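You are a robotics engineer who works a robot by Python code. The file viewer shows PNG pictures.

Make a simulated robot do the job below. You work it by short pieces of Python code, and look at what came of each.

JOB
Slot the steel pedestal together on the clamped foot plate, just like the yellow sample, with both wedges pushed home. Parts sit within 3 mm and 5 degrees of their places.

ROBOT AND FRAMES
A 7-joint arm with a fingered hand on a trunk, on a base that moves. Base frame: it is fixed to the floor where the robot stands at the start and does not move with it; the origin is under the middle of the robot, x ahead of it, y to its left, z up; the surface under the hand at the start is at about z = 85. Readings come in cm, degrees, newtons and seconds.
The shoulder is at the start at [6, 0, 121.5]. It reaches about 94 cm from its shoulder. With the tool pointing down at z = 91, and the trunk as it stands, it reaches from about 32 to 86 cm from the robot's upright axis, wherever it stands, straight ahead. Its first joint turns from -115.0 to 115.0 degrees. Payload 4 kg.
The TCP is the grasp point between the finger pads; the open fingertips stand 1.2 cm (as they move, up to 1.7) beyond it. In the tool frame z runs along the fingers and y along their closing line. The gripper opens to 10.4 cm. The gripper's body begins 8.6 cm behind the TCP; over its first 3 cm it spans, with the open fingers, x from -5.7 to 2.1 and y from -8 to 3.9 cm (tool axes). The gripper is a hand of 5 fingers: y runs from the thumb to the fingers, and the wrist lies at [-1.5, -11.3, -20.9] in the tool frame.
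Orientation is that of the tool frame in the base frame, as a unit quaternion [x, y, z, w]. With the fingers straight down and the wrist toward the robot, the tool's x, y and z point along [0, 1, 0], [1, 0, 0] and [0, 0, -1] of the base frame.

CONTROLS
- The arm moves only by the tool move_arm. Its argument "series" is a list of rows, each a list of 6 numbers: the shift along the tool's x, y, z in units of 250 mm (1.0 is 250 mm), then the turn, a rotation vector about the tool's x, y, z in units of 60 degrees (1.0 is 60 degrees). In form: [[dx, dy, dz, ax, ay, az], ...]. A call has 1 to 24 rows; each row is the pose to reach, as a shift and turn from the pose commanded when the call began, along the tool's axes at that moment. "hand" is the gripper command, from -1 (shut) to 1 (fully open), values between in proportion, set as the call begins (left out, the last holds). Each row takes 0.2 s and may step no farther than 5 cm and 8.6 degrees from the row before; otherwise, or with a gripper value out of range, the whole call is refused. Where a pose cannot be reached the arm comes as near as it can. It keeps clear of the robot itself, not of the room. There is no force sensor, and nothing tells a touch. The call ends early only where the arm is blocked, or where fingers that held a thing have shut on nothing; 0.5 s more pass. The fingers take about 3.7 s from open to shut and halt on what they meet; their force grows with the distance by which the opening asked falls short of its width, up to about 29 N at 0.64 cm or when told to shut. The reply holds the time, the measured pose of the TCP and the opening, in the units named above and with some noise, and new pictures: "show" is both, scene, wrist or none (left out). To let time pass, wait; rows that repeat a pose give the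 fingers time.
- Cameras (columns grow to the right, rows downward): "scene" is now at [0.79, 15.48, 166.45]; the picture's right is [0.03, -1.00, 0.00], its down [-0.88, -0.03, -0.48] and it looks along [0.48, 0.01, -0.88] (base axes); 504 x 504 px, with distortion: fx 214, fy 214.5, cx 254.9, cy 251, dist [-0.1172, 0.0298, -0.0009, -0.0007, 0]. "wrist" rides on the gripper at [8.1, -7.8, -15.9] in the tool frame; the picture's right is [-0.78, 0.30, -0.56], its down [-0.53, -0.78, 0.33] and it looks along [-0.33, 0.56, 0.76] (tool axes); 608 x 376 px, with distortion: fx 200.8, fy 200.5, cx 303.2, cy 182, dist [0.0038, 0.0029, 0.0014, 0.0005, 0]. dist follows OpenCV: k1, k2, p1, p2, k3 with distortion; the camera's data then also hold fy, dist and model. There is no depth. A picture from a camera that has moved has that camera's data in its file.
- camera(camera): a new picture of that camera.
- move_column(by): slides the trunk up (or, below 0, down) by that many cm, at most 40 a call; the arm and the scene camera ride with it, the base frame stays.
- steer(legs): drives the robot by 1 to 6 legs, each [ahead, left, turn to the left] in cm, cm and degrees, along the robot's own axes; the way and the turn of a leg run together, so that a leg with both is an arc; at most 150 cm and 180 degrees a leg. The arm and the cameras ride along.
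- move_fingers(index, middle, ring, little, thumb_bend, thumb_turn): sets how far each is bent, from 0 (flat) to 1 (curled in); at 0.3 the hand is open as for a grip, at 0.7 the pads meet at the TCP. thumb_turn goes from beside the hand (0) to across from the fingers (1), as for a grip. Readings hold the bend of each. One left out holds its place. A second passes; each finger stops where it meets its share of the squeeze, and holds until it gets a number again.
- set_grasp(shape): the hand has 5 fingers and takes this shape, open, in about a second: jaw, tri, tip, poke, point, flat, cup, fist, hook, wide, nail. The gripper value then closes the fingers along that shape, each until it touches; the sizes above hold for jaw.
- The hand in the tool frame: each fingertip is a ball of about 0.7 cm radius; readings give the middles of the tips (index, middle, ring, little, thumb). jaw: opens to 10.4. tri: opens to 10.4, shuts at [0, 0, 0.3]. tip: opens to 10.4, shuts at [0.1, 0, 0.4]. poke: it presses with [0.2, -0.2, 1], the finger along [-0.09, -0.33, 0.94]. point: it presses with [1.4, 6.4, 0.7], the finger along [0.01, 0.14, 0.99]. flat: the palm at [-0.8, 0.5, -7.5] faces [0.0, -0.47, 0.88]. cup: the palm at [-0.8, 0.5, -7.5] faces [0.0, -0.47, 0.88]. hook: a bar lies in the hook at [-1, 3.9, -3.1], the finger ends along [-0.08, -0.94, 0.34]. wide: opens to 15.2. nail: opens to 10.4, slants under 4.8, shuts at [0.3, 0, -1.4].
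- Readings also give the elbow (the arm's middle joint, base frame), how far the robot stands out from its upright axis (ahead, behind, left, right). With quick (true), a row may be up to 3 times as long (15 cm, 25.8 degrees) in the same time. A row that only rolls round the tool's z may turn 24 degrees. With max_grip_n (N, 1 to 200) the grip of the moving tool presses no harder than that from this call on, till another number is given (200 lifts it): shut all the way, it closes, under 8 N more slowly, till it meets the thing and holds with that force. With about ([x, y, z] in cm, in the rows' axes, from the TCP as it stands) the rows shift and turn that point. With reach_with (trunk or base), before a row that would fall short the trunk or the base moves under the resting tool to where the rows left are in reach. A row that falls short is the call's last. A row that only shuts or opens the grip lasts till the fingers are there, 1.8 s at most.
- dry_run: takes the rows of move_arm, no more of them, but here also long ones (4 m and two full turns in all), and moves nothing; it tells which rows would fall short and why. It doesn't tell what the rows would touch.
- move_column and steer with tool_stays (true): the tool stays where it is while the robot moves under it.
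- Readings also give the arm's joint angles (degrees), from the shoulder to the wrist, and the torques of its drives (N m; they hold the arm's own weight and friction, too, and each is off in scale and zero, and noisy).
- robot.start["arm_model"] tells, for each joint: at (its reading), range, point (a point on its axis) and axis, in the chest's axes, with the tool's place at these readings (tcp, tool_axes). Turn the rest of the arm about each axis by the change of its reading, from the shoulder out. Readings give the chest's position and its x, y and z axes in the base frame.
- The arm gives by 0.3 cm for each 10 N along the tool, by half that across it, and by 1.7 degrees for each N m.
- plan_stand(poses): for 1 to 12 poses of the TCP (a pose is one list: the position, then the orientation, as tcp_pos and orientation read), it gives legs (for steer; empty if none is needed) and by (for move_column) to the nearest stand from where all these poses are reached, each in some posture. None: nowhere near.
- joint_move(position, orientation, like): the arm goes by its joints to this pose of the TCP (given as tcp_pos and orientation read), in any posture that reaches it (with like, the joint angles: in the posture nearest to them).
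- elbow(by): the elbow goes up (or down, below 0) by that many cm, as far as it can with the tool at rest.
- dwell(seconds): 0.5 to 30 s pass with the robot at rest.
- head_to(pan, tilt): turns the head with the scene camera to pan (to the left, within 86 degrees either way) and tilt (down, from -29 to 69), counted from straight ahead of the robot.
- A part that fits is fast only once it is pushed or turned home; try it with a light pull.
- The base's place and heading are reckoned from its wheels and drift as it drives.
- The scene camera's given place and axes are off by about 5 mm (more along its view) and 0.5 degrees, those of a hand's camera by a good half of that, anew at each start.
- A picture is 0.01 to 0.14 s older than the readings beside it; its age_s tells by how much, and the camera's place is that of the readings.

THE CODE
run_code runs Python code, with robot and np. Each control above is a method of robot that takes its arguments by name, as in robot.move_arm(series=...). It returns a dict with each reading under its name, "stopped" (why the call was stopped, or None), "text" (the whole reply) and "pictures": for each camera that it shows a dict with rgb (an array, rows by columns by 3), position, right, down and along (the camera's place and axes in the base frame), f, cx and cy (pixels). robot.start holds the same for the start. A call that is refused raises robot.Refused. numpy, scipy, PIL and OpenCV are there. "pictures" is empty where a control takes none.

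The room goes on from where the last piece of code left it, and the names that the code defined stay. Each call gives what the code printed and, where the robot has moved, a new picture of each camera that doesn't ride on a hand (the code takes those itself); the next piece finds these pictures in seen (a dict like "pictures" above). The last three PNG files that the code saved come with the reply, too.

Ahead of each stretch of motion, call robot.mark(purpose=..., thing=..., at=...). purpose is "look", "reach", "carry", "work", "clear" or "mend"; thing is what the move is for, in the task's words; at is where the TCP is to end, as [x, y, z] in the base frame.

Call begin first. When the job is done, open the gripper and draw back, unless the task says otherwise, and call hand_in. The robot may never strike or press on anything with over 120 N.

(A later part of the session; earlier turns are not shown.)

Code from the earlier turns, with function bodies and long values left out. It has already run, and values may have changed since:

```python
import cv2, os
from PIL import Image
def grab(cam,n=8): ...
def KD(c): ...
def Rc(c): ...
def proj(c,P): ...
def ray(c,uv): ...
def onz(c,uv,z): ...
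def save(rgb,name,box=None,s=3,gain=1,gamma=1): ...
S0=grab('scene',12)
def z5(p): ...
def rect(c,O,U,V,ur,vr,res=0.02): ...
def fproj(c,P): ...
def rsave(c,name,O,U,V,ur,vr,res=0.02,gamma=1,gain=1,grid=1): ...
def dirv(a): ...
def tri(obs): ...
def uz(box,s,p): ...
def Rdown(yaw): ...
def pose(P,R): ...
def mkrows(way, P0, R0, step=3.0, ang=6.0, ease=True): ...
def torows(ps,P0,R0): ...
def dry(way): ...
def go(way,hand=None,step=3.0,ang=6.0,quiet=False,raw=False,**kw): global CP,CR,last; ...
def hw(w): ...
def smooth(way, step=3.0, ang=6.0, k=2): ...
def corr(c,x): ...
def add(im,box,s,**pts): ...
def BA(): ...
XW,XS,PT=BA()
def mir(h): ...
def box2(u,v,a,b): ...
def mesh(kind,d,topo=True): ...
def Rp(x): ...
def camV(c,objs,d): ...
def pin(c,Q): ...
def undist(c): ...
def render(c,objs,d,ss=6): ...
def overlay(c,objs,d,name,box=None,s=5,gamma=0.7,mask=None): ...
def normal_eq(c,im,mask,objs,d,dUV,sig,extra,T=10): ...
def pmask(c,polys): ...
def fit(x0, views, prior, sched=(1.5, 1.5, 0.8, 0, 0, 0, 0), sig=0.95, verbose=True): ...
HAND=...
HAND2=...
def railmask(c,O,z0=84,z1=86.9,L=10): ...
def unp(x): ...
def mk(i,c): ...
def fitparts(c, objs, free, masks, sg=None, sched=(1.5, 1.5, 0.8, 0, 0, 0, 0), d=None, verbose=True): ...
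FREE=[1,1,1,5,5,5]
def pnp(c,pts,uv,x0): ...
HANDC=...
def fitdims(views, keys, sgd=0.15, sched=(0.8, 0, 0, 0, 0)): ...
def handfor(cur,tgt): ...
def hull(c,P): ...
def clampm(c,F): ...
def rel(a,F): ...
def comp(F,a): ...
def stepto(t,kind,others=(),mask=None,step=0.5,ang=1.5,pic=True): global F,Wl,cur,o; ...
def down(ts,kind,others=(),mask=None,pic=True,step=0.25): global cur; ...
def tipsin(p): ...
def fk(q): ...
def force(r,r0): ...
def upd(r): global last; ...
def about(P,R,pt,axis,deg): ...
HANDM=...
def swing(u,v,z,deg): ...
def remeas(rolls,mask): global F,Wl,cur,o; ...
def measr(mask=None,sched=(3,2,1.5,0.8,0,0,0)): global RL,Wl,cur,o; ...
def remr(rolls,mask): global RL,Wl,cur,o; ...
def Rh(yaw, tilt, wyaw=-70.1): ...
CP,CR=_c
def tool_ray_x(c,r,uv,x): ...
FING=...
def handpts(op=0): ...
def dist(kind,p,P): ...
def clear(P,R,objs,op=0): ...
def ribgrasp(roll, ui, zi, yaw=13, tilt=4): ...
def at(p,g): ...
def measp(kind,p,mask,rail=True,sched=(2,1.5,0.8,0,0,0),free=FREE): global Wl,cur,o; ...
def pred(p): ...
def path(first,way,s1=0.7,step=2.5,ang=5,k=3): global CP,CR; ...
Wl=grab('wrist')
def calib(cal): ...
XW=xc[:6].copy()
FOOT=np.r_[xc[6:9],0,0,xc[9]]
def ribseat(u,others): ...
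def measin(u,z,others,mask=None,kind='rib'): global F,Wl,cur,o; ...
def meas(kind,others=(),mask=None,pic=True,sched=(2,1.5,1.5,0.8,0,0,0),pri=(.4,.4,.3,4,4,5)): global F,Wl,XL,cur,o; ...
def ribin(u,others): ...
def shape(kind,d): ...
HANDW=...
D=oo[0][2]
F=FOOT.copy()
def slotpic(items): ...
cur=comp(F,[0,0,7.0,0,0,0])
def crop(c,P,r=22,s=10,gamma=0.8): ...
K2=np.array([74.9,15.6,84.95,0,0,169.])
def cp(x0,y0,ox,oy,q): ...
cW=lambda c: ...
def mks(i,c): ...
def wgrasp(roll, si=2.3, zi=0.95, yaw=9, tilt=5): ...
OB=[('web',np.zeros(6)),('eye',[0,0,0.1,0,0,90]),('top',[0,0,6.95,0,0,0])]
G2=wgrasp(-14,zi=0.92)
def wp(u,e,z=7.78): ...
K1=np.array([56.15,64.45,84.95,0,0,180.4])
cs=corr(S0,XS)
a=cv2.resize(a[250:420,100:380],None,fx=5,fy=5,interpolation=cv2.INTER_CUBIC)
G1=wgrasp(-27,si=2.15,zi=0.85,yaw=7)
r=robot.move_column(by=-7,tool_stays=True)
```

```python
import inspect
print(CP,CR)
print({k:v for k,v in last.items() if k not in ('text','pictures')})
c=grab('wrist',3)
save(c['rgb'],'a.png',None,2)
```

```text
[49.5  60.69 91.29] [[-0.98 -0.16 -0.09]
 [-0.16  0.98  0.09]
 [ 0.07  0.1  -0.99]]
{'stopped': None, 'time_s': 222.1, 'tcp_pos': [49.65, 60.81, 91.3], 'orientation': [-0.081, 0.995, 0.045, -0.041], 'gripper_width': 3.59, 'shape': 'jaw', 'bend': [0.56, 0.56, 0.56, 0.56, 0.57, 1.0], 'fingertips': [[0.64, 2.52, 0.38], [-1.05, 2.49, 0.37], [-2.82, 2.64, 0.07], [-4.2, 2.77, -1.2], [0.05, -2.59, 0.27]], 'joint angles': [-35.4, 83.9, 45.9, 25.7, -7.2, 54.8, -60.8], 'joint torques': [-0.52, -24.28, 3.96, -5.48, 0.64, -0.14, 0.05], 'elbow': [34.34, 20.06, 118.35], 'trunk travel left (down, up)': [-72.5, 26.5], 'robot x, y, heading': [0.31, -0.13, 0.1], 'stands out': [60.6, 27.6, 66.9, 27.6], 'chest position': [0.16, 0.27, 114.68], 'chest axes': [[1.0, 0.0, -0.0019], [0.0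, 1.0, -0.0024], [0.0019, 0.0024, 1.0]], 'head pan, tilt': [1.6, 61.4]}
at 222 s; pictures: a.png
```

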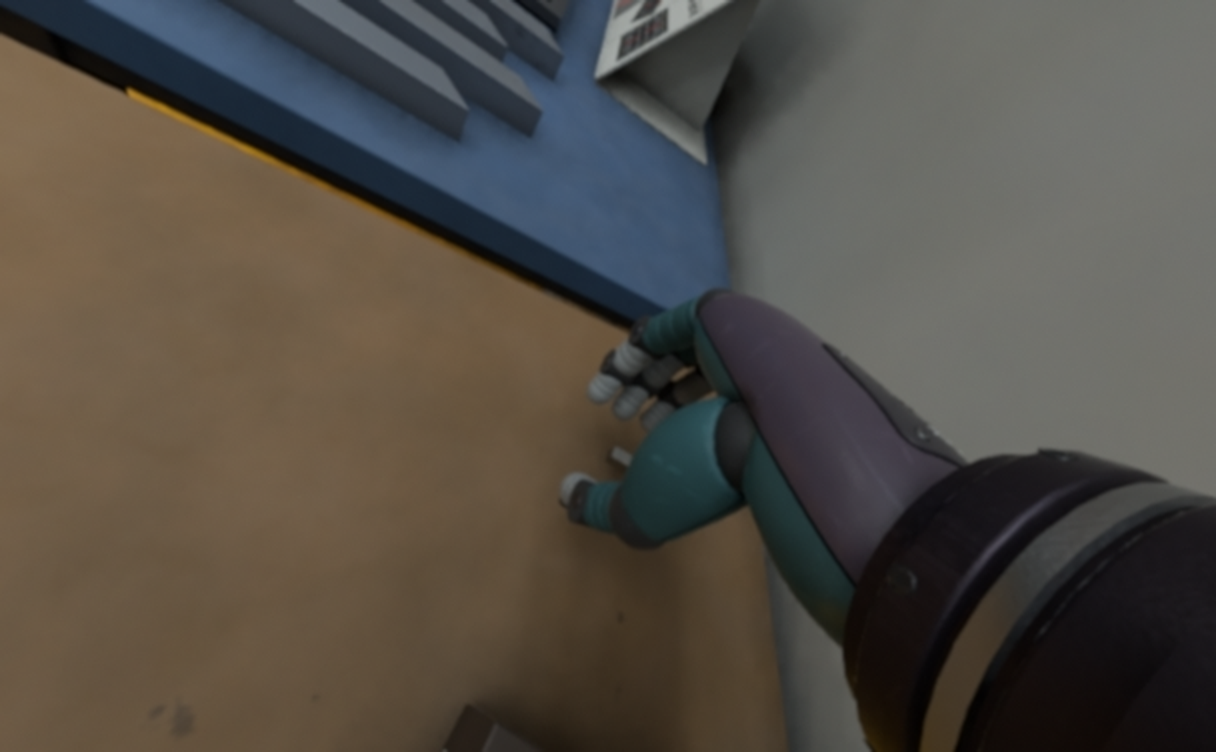

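```python
s=grab('scene',6)
save(s['rgb'],'a.png',None,2.4)
save(S0['rgb'],'b.png',None,2.4)
print(D); print(K1,K2,FOOT,F)
print(G1)
print(at(K1,G1))
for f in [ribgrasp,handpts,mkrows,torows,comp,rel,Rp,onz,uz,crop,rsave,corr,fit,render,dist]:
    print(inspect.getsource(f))
print(FING)
```

```text
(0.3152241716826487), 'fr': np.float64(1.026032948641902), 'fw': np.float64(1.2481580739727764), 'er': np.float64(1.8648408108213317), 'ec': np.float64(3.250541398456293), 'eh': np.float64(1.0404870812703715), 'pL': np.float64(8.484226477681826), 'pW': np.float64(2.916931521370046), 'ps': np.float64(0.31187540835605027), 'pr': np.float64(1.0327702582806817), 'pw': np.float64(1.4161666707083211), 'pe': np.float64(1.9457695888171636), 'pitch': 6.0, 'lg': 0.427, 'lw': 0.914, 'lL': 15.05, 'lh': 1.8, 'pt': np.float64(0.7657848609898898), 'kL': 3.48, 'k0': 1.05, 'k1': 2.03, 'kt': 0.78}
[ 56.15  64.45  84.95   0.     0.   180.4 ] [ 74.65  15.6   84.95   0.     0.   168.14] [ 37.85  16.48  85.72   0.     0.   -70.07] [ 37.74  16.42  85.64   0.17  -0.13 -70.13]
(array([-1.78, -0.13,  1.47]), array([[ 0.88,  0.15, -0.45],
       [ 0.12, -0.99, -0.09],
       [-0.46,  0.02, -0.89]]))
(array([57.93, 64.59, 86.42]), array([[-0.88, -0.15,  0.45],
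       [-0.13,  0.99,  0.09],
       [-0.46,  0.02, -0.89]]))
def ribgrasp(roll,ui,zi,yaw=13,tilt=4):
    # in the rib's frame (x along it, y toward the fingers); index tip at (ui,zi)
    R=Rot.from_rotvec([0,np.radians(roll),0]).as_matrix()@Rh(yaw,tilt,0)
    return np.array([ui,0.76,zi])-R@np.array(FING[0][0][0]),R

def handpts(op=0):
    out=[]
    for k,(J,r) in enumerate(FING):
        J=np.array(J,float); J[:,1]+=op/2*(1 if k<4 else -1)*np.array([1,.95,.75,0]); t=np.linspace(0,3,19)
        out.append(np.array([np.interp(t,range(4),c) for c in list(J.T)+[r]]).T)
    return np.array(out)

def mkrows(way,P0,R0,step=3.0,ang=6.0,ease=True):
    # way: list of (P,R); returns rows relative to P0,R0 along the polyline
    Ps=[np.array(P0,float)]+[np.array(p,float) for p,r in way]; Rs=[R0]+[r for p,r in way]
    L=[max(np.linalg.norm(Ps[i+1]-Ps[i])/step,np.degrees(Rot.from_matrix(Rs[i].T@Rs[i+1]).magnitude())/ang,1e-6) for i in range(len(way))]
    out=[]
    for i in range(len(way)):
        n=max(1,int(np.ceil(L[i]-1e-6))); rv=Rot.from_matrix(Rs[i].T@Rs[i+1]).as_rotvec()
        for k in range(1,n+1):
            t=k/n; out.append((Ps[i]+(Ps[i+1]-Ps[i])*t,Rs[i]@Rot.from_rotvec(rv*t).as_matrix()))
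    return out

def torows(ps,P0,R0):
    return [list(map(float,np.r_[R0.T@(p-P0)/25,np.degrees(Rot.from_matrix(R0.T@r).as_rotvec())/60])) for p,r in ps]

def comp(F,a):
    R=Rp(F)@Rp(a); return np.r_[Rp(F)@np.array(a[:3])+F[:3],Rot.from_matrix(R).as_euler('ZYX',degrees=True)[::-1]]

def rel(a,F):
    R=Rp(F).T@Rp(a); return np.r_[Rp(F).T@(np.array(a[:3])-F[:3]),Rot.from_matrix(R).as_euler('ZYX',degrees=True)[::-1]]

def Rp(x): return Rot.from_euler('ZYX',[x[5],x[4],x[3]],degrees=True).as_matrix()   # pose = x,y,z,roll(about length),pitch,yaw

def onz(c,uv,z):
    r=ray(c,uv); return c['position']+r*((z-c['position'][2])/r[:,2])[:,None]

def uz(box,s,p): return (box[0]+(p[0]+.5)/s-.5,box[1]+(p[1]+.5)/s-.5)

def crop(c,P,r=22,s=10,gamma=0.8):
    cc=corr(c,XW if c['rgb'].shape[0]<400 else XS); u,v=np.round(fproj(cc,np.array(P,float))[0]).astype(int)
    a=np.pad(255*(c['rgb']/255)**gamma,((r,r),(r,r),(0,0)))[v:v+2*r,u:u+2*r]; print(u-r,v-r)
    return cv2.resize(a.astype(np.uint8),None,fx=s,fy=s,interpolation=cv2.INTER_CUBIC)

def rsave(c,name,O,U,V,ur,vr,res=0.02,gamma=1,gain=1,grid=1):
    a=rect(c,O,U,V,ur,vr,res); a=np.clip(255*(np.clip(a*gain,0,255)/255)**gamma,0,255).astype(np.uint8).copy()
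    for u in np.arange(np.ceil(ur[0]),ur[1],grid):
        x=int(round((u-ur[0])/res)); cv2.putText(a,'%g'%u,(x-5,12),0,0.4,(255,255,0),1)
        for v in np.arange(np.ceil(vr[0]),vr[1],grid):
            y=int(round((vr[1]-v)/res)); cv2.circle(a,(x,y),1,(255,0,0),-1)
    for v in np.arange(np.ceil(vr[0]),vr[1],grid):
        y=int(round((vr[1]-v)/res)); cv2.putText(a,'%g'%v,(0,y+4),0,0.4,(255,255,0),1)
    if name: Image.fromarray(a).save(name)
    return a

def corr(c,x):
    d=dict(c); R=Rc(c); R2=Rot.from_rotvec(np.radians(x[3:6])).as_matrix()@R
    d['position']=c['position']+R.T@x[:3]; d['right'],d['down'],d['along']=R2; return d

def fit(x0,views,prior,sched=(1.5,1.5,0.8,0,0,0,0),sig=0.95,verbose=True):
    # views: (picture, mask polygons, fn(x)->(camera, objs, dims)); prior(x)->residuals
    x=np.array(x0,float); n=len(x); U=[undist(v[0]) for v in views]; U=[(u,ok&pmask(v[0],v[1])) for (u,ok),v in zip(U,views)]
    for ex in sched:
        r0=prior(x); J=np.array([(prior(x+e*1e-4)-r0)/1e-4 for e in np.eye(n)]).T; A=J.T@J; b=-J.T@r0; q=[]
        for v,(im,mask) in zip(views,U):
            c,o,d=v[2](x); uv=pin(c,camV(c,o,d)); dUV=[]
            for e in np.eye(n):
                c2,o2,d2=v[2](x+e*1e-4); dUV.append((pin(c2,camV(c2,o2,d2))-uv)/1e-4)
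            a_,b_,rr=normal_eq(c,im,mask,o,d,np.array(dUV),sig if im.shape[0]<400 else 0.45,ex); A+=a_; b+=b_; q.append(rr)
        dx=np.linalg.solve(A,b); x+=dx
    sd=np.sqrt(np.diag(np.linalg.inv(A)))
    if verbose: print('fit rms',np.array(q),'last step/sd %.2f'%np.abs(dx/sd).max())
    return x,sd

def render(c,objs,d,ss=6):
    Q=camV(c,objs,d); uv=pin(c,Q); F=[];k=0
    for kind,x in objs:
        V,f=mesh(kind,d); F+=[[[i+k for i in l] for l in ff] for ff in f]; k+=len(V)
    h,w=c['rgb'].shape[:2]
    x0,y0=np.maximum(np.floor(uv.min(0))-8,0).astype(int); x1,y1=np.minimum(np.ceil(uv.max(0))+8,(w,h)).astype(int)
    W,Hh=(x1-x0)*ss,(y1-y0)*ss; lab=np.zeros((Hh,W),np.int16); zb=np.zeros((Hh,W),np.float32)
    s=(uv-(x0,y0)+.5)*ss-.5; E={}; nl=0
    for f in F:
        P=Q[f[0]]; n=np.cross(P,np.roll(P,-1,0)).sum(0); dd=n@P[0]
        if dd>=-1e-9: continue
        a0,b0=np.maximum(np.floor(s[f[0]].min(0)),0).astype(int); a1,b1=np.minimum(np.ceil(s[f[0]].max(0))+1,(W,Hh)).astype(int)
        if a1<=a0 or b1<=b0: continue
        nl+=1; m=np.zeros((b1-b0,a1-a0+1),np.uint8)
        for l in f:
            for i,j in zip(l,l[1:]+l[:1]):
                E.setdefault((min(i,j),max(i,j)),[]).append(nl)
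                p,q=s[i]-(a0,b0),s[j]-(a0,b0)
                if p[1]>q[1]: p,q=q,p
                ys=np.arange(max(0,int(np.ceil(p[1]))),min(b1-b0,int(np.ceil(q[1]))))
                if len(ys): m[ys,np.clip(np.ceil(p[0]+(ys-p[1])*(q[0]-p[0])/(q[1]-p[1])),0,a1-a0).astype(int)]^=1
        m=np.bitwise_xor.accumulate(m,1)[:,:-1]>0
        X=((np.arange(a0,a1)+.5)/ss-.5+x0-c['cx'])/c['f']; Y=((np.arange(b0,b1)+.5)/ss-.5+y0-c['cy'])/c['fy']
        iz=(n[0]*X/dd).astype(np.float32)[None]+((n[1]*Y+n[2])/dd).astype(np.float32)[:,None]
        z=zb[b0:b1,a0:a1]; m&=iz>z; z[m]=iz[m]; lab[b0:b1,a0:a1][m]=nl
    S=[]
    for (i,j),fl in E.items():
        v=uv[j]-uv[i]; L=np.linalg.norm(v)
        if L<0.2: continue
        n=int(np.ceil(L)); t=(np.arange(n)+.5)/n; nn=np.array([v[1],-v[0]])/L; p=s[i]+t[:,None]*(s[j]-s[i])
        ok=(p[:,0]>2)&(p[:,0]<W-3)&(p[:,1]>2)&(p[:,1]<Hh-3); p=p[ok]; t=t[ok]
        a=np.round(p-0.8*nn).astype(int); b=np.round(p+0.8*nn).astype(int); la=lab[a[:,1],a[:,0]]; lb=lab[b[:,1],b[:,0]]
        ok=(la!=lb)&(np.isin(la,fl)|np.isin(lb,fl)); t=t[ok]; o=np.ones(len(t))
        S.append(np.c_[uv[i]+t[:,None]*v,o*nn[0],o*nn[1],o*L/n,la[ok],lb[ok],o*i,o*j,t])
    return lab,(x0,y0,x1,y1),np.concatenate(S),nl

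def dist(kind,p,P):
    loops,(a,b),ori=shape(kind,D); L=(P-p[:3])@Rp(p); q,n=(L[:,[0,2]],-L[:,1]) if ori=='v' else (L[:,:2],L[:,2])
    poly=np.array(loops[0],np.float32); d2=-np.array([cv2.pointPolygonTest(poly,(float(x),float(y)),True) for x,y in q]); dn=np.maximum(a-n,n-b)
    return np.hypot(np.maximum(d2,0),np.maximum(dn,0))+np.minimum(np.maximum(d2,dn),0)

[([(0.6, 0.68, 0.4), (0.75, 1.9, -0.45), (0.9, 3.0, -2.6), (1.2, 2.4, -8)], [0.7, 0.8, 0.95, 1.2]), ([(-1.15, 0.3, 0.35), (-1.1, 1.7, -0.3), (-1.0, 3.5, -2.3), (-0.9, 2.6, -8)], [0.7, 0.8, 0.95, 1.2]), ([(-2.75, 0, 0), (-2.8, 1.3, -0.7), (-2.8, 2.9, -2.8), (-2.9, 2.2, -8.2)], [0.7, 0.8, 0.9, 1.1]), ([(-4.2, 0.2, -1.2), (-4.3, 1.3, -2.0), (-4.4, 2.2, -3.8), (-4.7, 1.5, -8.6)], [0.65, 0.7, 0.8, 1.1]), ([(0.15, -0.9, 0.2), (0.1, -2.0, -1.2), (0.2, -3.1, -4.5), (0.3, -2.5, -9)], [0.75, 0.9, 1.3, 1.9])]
at 222 s; pictures: a.png, b.png
```

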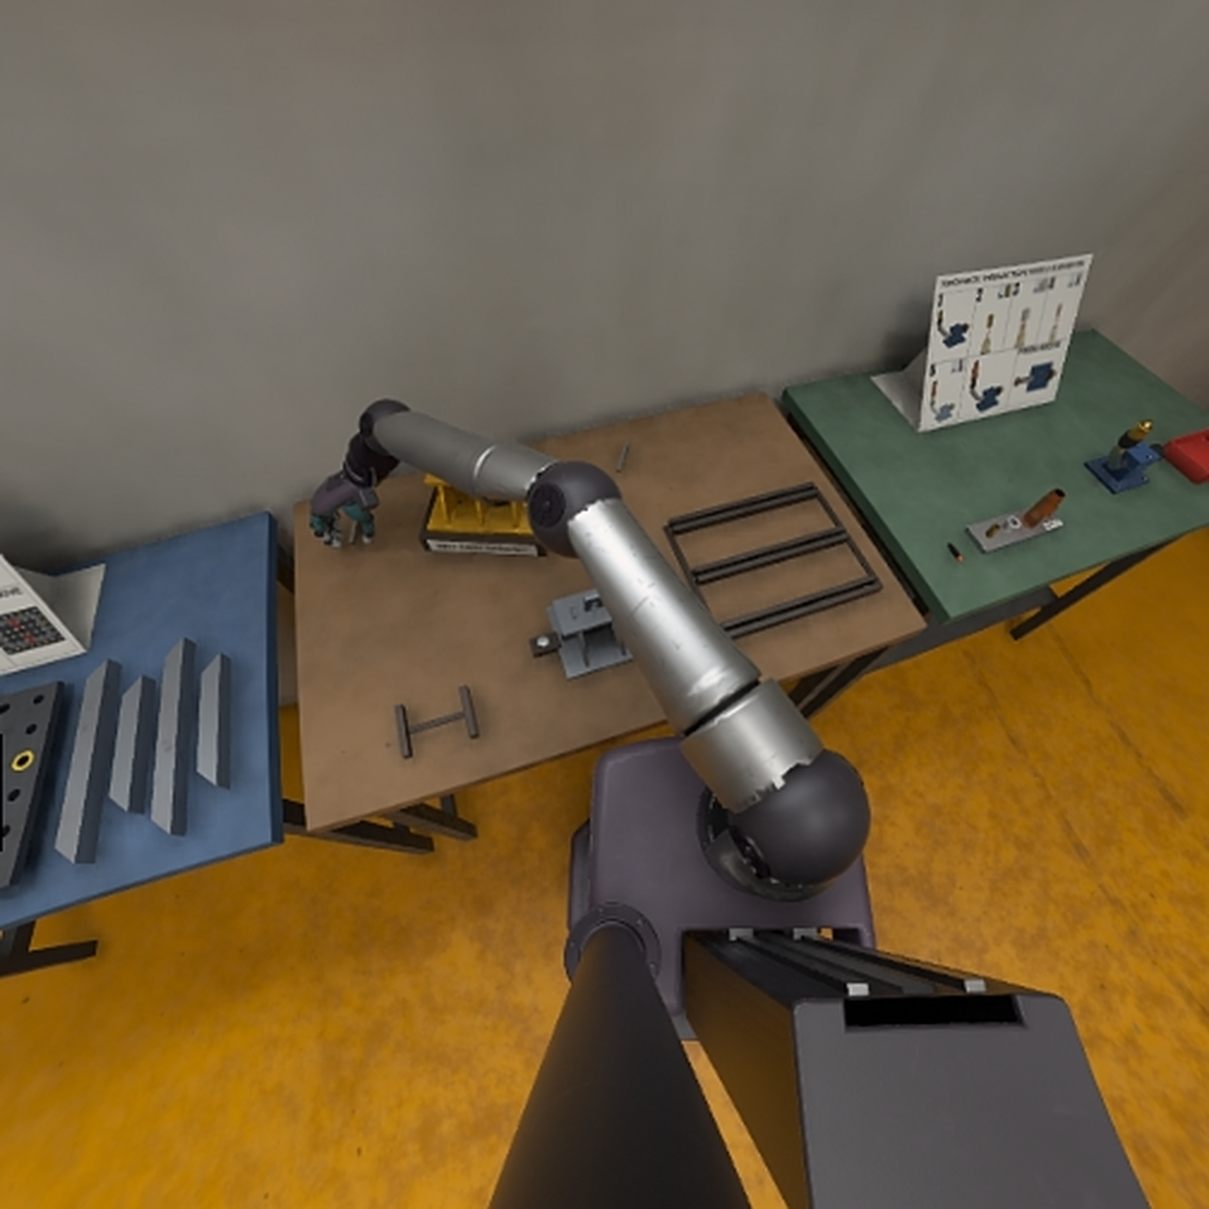

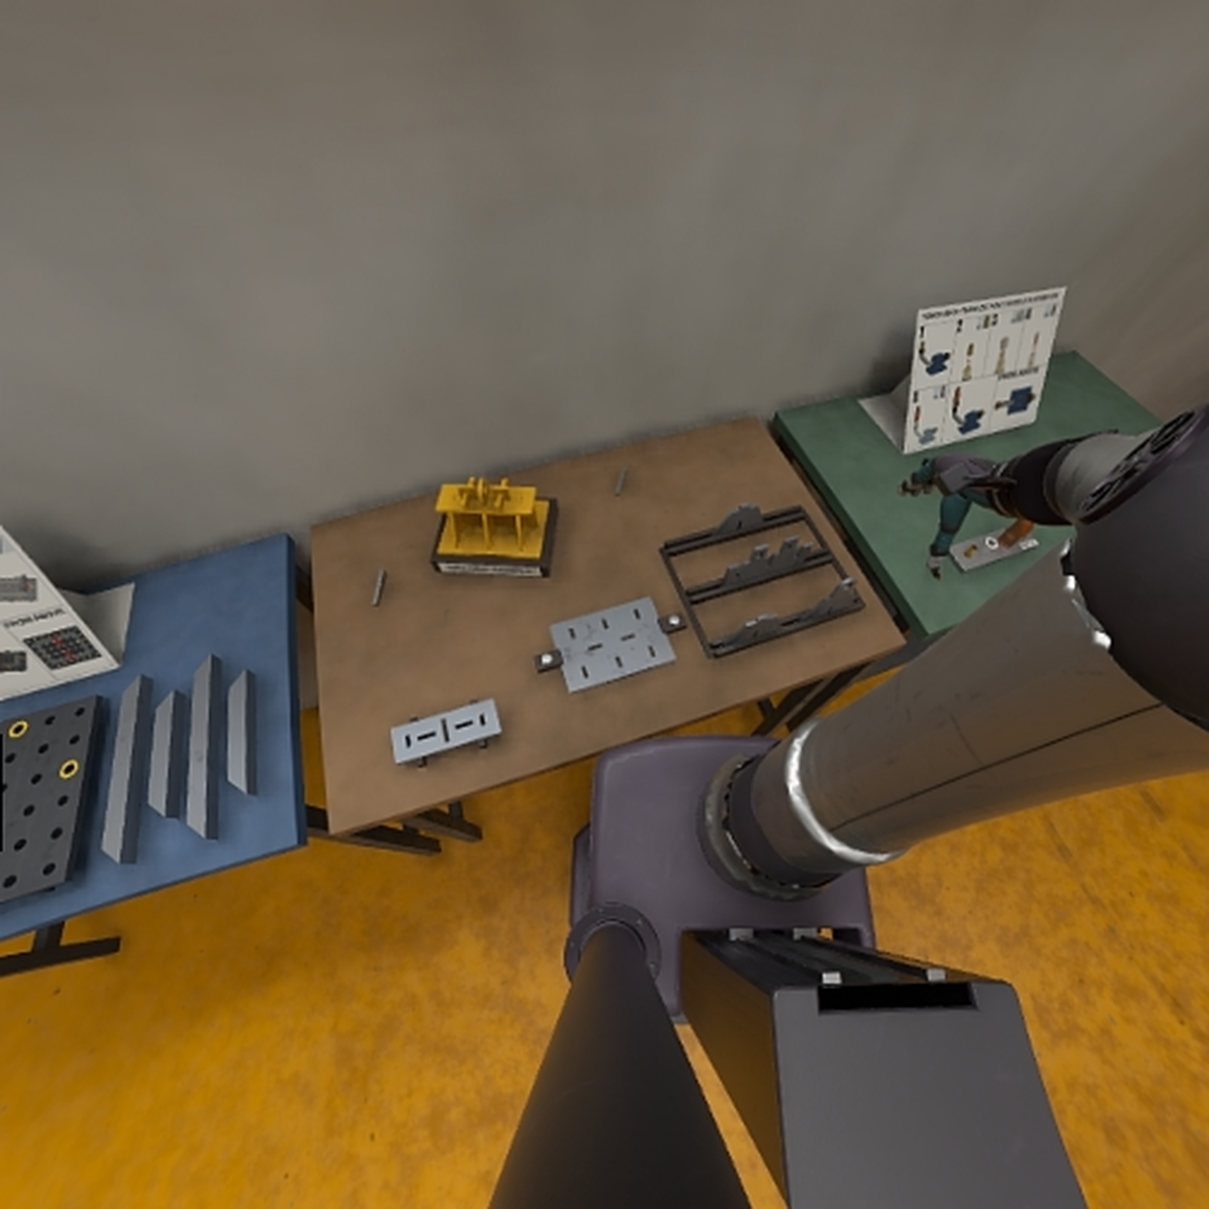

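```python
cs=corr(s,XS)
a=overlay(cs,[('wedge',K1)],D,None,s=14); b=overlay(cs,[('wedge',K2)],D,None,s=14)
Image.fromarray(a).save('a.png'); Image.fromarray(b).save('b.png')
cw=corr(c,XW)
overlay(cw,[('wedge',K1)],D,'c.png',s=14);
```

```text
at 222 s; pictures: a.png, b.png, c.png
```

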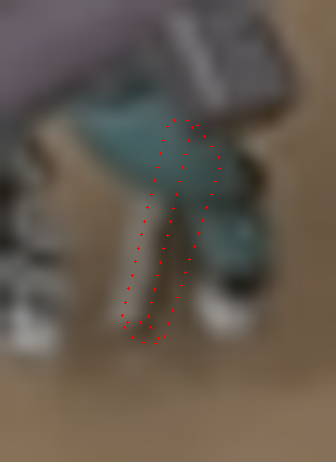

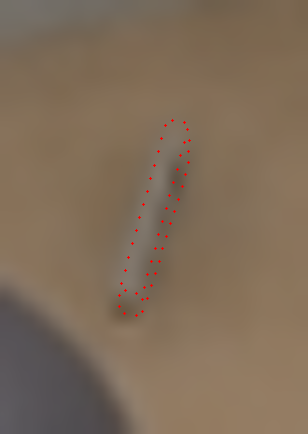

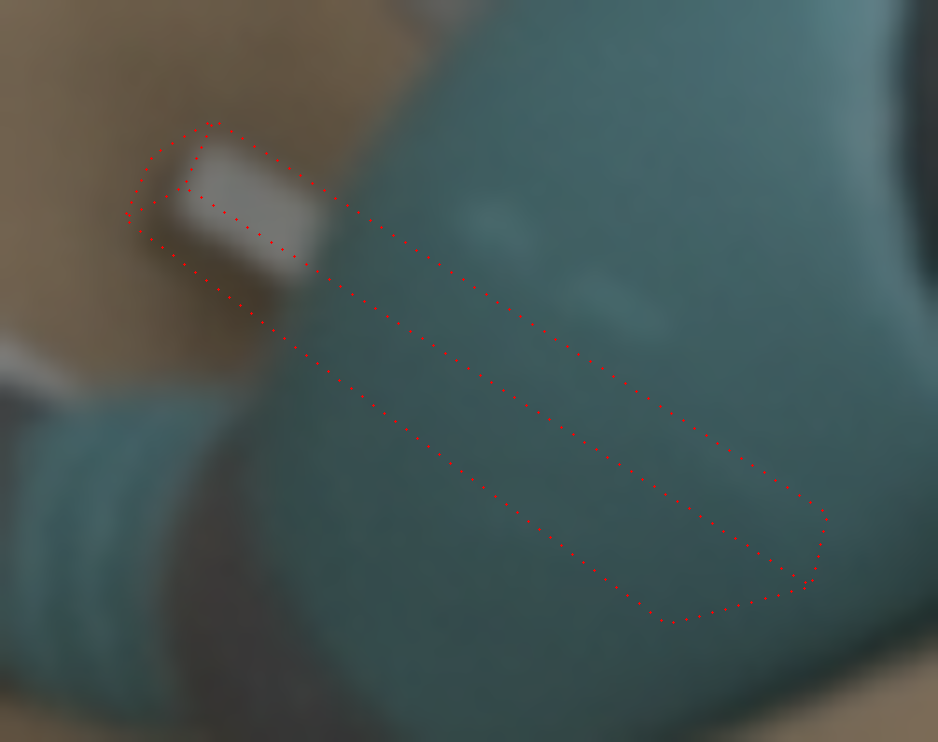

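```python
CP=CP+[0.13,0.12,0]
P,R=at(K1,G1)
robot.mark(purpose='reach',thing='first wedge',at=[float(x) for x in P])
go(smooth([at(K1+[0,0,3.0,0,0,0],G1)],2.0,5.0),raw=True)
c=grab('wrist',6); cw=corr(c,XW)
save(c['rgb'],'a.png',(220,120,400,300),6,gamma=0.7)
overlay(cw,[('wedge',K1)],D,'c.png',s=14);
print(HAND,HAND2,HANDC,HANDW,FREE)
```

```text
t 224.5 cmd [57.93 64.59 89.42] err [-0.12  0.05  0.06] rot [-0.23  0.13 -0.03] w 3.59
  q [-42.7, 86.2, 34.8, 20.8, -18.0, 33.0, -64.4] tau [-0.27, -25.26, 3.13, -6.69, 0.25, -0.71, 0.11]
  tips [[0.64, 2.52, 0.38], [-1.05, 2.49, 0.37], [-2.82, 2.64, 0.07], [-4.2, 2.77, -1.2], [0.05, -2.59, 0.27]] chest [0.15, 0.29, 114.68]
[(272, 245), (282, 236), (305, 240), (312, 222), (290, 190), (303, 165), (350, 140), (420, 160), (608, 230), (608, 376), (400, 376), (350, 275), (318, 284), (278, 268)] [(272, 245), (282, 236), (305, 240), (318, 215), (322, 190), (302, 176), (305, 165), (350, 140), (420, 160), (608, 230), (608, 376), (400, 376), (350, 275), (318, 284), (278, 268)] [(281, 222), (288, 214), (300, 216), (305, 209), (300, 204), (322, 192), (318, 176), (350, 140), (420, 160), (608, 230), (608, 376), (400, 376), (375, 268), (362, 253), (325, 263), (302, 250), (283, 235)] [(264, 268), (272, 258), (288, 256), (302, 243), (312, 222), (322, 205), (298, 182), (303, 160), (350, 140), (420, 160), (608, 230), (608, 376), (400, 376), (365, 262), (325, 285), (300, 292), (266, 290)] [1, 1, 1, 5, 5, 5]
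at 224 s; pictures: scene, a.png, c.png
```

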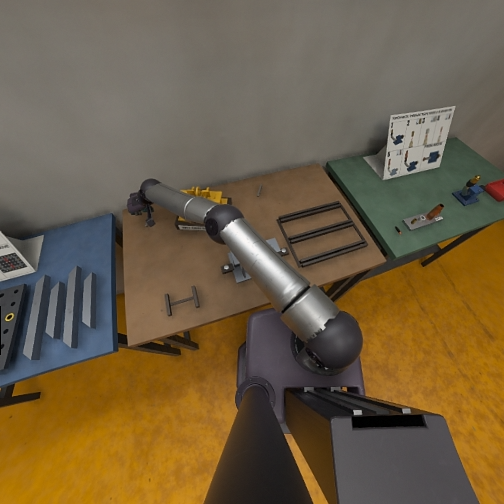

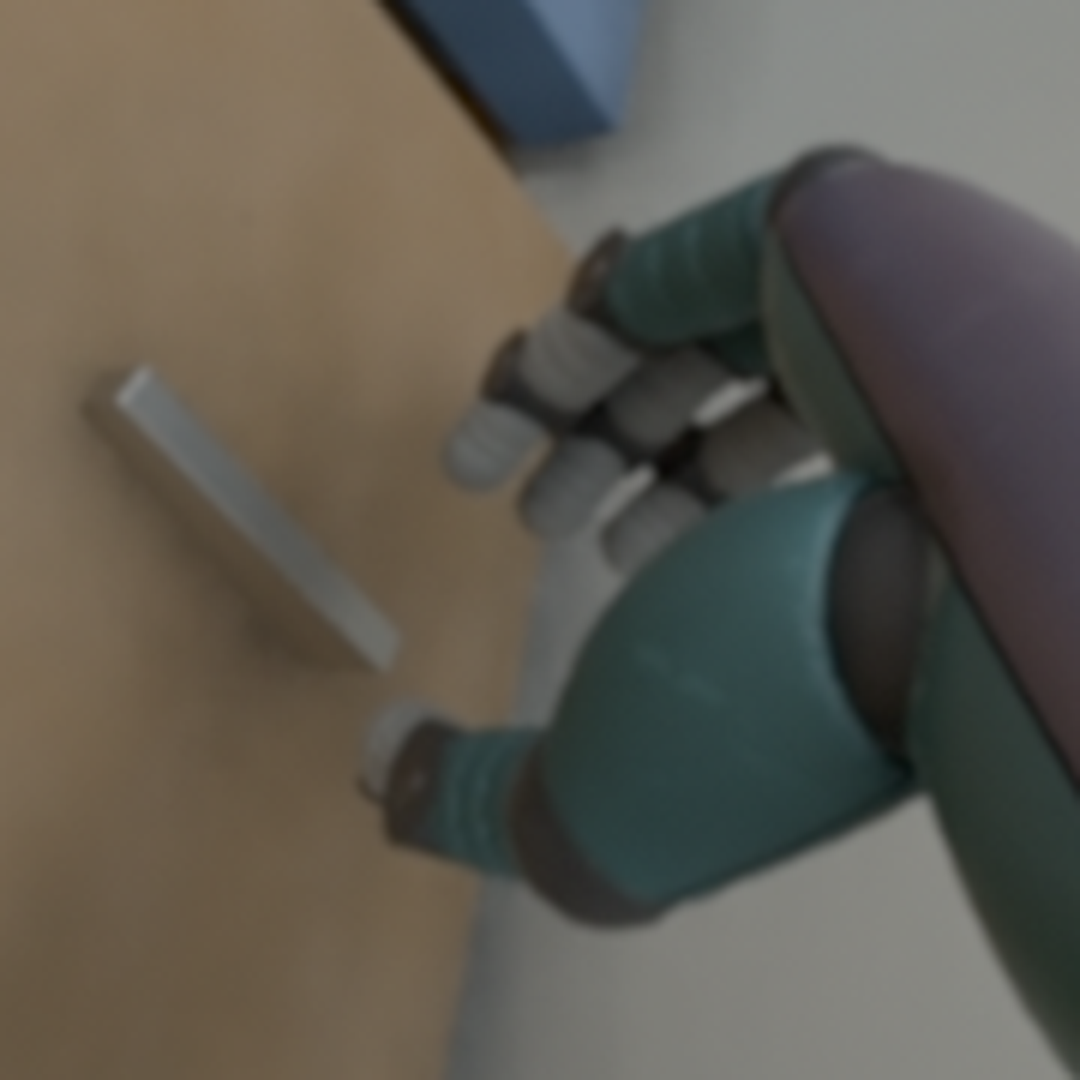

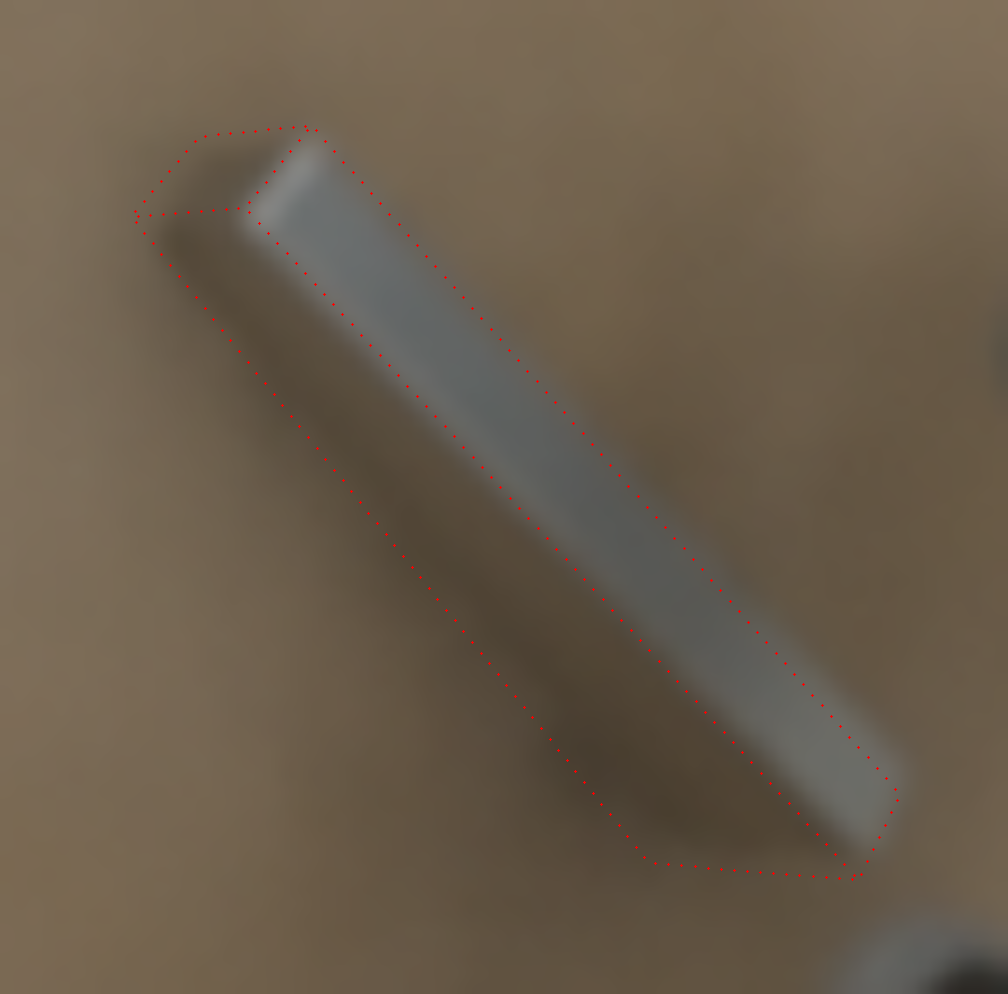

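```python
measp('wedge',K1,HAND,rail=False,free=[1,1,.15,.5,.5,5]); K1n=cur.copy()
measp('wedge',K1n,HAND,rail=False,free=[1,1,1,.5,.5,5])
WK1=Wl
```

```text
fit rms [2.47] last step/sd 0.12
wedge [56.155, 64.468, 84.958, 0.006, 0.02, 183.104] [0.105, 0.083, 0.111, 0.493, 0.472, 0.43]
fit rms [2.49] last step/sd 0.11
wedge [56.083, 64.417, 85.029, 0.019, 0.023, 183.151] [0.213, 0.156, 0.208, 0.494, 0.494, 0.44]
at 224 s; pictures: b.png
```

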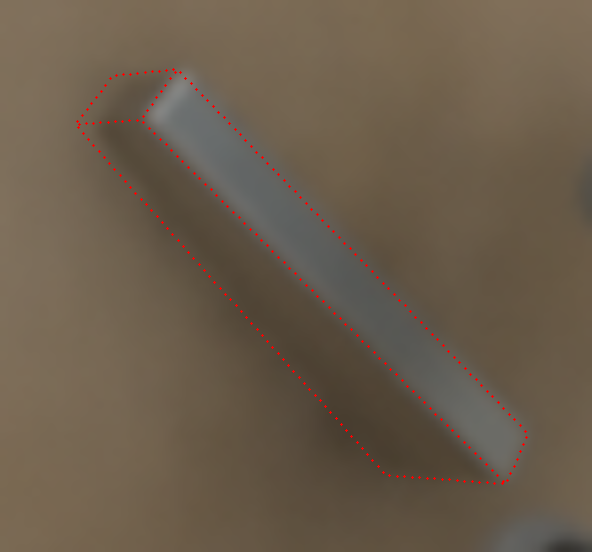

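```python
K1=np.array([56.15,64.46,84.96,0,0,183.1])
T=np.array([f[0][0] for f in FING]); print(G1[0]+T@G1[1].T)
way=[at(K1,G1),at(K1+[-2,-1,8,0,0,0],G1),at(np.array([42,52,100,0,0,140]),G1),at(np.array([34,34,103,0,0,85]),G1),at(wp(3,-9,13),G1),at(wp(3,-8.2,8.2),G1),at(wp(3,-5.6),G1)]
for p,r in way: print(p, r[:,1], p+r@[-1.5,-11.3,-20.9])
print(dry(way))
```

```text
[[-1.33 -0.76  0.85]
 [-2.9  -0.59  1.69]
 [-4.2  -0.46  2.73]
 [-4.9  -0.73  4.47]
 [-1.87  0.77  1.2 ]]
[57.92 64.68 86.43] [-0.2   0.98  0.02] [ 52.16  51.54 105.42]
[55.92 63.68 94.43] [-0.2   0.98  0.02] [ 50.16  50.54 113.42]
[ 43.44  50.95 101.47] [0.52 0.85 0.02] [ 30.26  45.29 120.46]
[ 33.97  32.22 104.47] [1.   0.06 0.02] [ 21.77  39.77 123.46]
[ 32.05  11.05 100.18] [ 0.48 -0.88  0.02] [ 33.76  25.3  119.18]
[32.8  11.32 95.38] [ 0.48 -0.88  0.02] [ 34.51  25.57 114.38]
[35.25 12.21 94.96] [ 0.48 -0.88  0.02] [ 36.96  26.46 113.96]
every row is in reach
fingertips at the last pose, as now bent (base frame): [[36.7, 10.1, 94.4], [35.4, 9.4, 95.2], [34.2, 8.7, 96.3], [33.7, 8.3, 98.1], [33.8, 14.4, 94.7]]
at 224 s; pictures: scene
```

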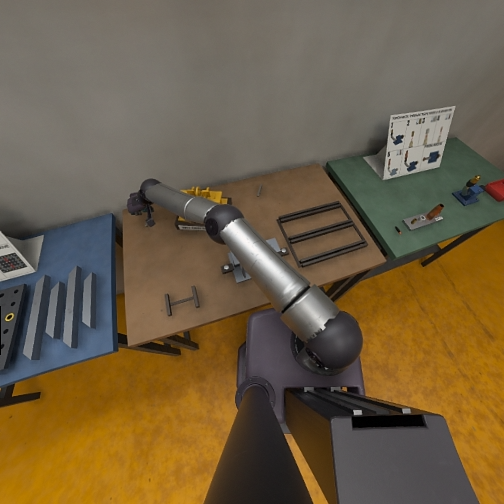

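```python
P,R=at(K1,G1)
robot.mark(purpose='reach',thing='first wedge',at=[float(x) for x in P])
P=P+[0.05,-0.05,-0.03]
go(smooth([(P,R)],0.8,2.0),raw=True,hand=hw(1.9))
measp('wedge',K1,HANDM,rail=False,free=[.3,.3,.1,.5,.5,2])
print(tipsin(cur)); print(HANDM)
save(Wl['rgb'],'a.png',(220,120,400,300),6,gamma=0.7)
```

```text
t 226.1 cmd [57.97 64.63 86.4 ] err [-0.16 -0.14  0.01] rot [-0.2   0.04  0.11] w 1.97
  q [-43.2, 91.2, 38.1, 15.6, -16.3, 34.2, -71.9] tau [0.58, -25.95, 2.33, -5.84, 0.15, -0.72, 0.23]
  tips [[0.66, 1.56, 0.46], [-1.06, 1.73, 0.42], [-2.86, 1.78, 0.15], [-4.18, 1.86, -1.23], [-0.07, -1.78, 0.23]] chest [0.15, 0.29, 114.68]
fit rms [3.52] last step/sd 0.12
wedge [56.141, 64.548, 84.969, 0.012, 0.036, 183.675] [0.086, 0.095, 0.094, 0.497, 0.49, 0.965]
[[-1.07 -1.34  0.76]
 [-2.54 -1.7   1.59]
 [-4.   -1.94  2.65]
 [-4.53 -2.06  4.48]
 [-2.08  1.9   1.23]]
[(272, 238), (280, 232), (306, 230), (310, 208), (318, 198), (290, 182), (300, 162), (350, 140), (420, 160), (608, 230), (608, 376), (400, 376), (378, 268), (352, 252), (322, 268), (304, 262), (278, 258)]
at 226 s; pictures: scene, b.png, a.png
```

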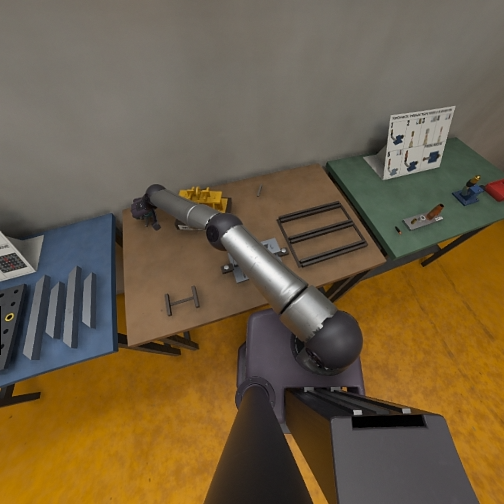

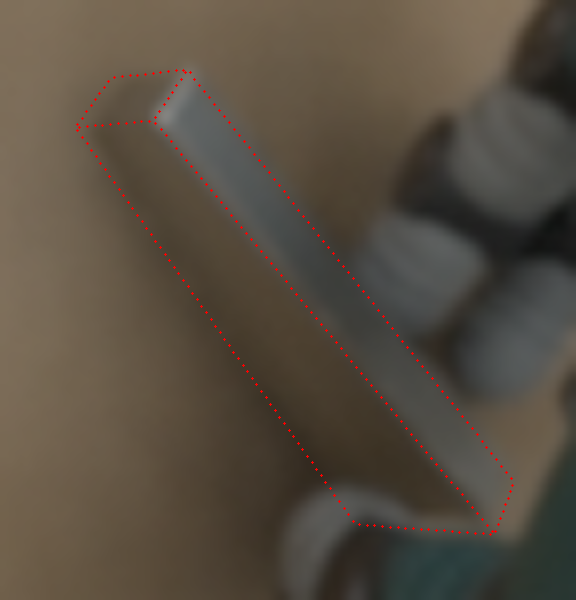

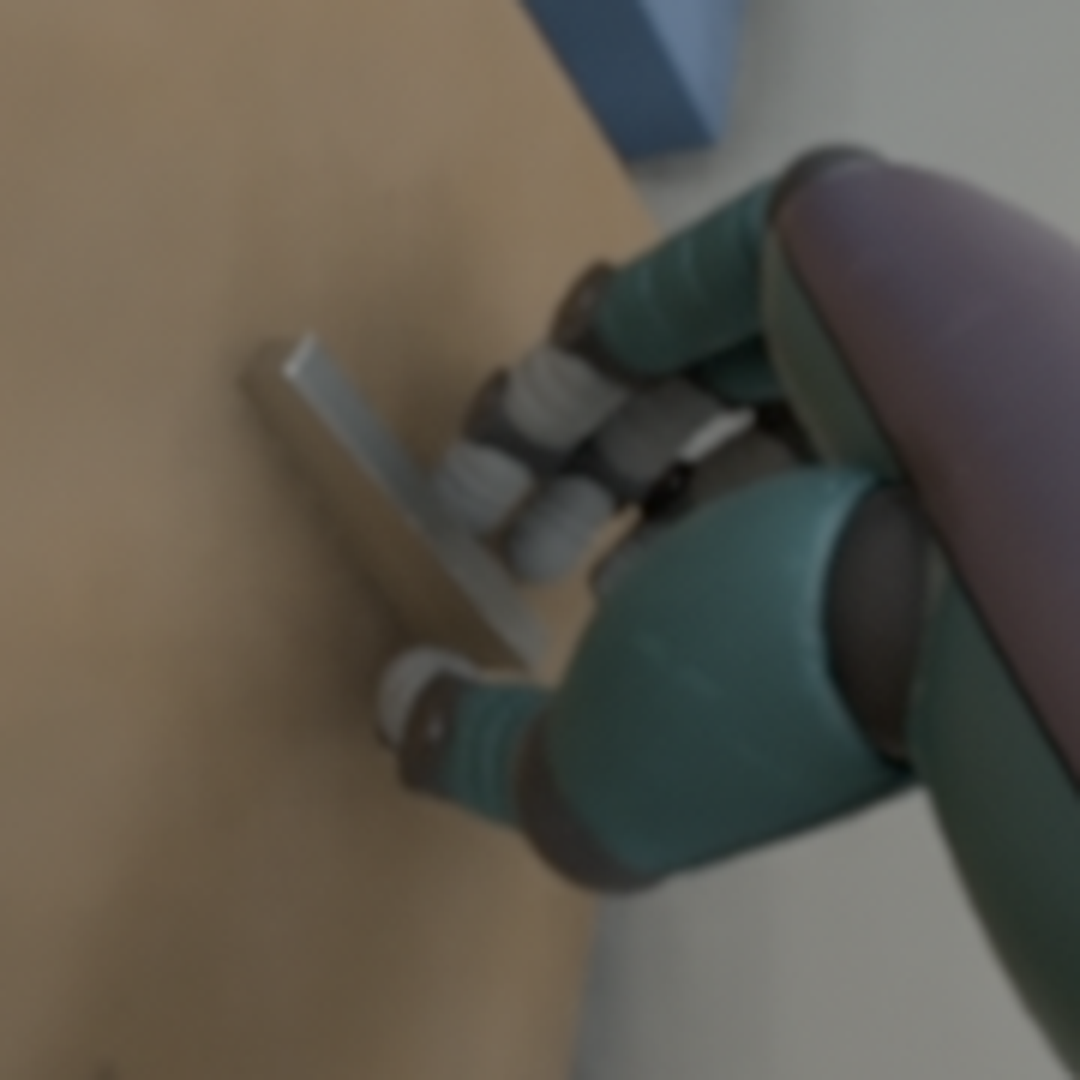

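```python
P=CP+[0.06,0.22,0.0]
go([(P,CR)]*8,raw=True,hand=-1,max_grip_n=14)
measp('wedge',K1,HANDC,rail=False,free=[.3,.3,.12,6,3,6])
print(tipsin(cur))
save(Wl['rgb'],'a.png',(220,120,400,300),6,gamma=0.7)
```

```text
t 228.3 cmd [58.03 64.85 86.4 ] err [0.03 0.07 0.11] rot [-0.09  0.05  0.14] w 0.15
  q [-44.4, 92.7, 38.4, 11.8, -16.0, 36.1, -72.7] tau [-0.12, -24.07, 1.64, -5.32, 0.14, -0.26, 0.14]
  tips [[0.46, 0.95, 0.45], [-1.05, 0.74, 0.52], [-2.81, 0.2, -0.02], [-4.24, 0.44, -1.13], [-0.04, -0.97, 0.27]] chest [0.13, 0.27, 114.68]
fit rms [3.31] last step/sd 0.03
wedge [56.075, 64.559, 84.966, 1.031, 0.624, 183.215] [0.137, 0.191, 0.113, 4.175, 2.329, 3.359]
[[-1.67 -1.15  0.96]
 [-3.07 -1.13  1.57]
 [-4.47 -0.74  2.82]
 [-5.21 -1.03  4.47]
 [-2.32  0.71  1.27]]
at 228 s; pictures: scene, b.png, a.png
```

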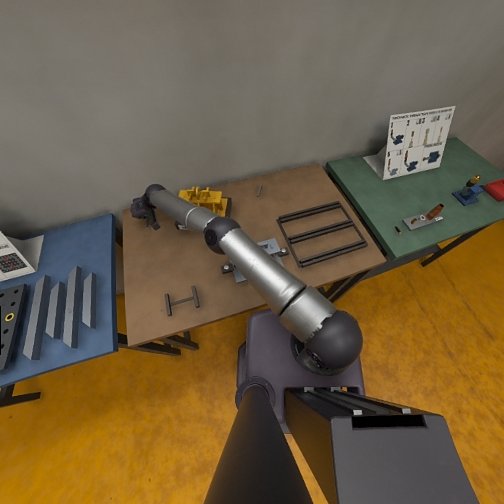

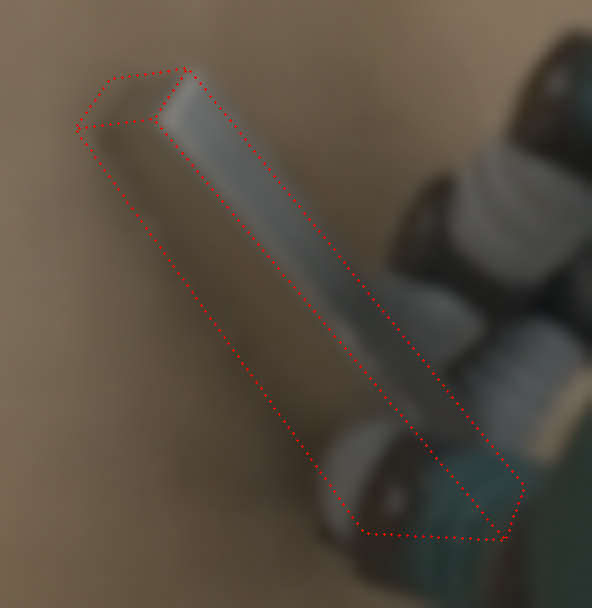

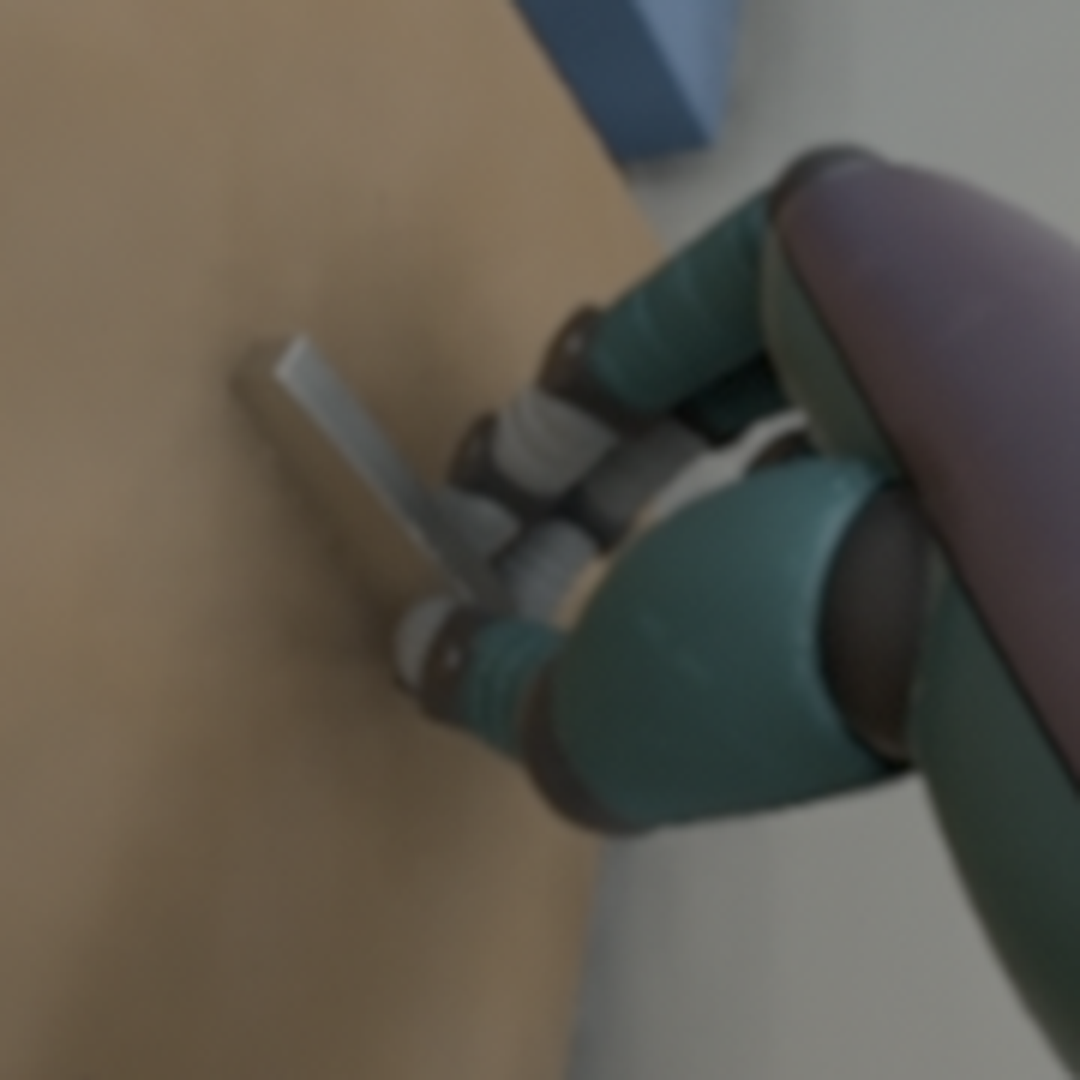

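```python
robot.mark(purpose='carry',thing='first wedge',at=[float(x) for x in at(wp(3,-5.6),G1)[0]])
KT=cur.copy()
t=cur+[-1.0,-0.5,4,0,0,0]
go(smooth([handfor(cur,cur+[0,0,1,0,0,0]),handfor(cur,t)],1.0,3.0),raw=True); cur=t
measp('wedge',cur,HANDC,rail=False,free=[.15,.2,.25,6,6,6])
print(tipsin(cur))
save(Wl['rgb'],'a.png',(220,120,400,300),6,gamma=0.7)
```

```text
t 230.2 cmd [57.03 64.35 90.4 ] err [-0.1  -0.18  0.06] rot [-0.2   0.04  0.11] w 0.17
  q [-40.6, 83.2, 35.8, 26.9, -17.1, 31.5, -67.2] tau [0.05, -25.86, 3.65, -6.93, 0.22, -0.73, 0.07]
  tips [[0.72, 0.81, 0.46], [-1.13, 0.83, 0.43], [-2.81, 0.2, -0.02], [-4.24, 0.44, -1.13], [-0.04, -0.97, 0.27]] chest [0.16, 0.29, 114.68]
fit rms [2.19] last step/sd 0.31
wedge [55.185, 63.999, 89.022, -1.921, 3.627, 184.828] [0.111, 0.124, 0.161, 1.844, 2.402, 1.811]
[[-1.27 -0.81  0.61]
 [-2.94 -1.04  1.37]
 [-4.37 -0.58  2.46]
 [-5.2  -0.93  4.05]
 [-2.1   0.88  1.1 ]]
at 230 s; pictures: scene, b.png, a.png
```

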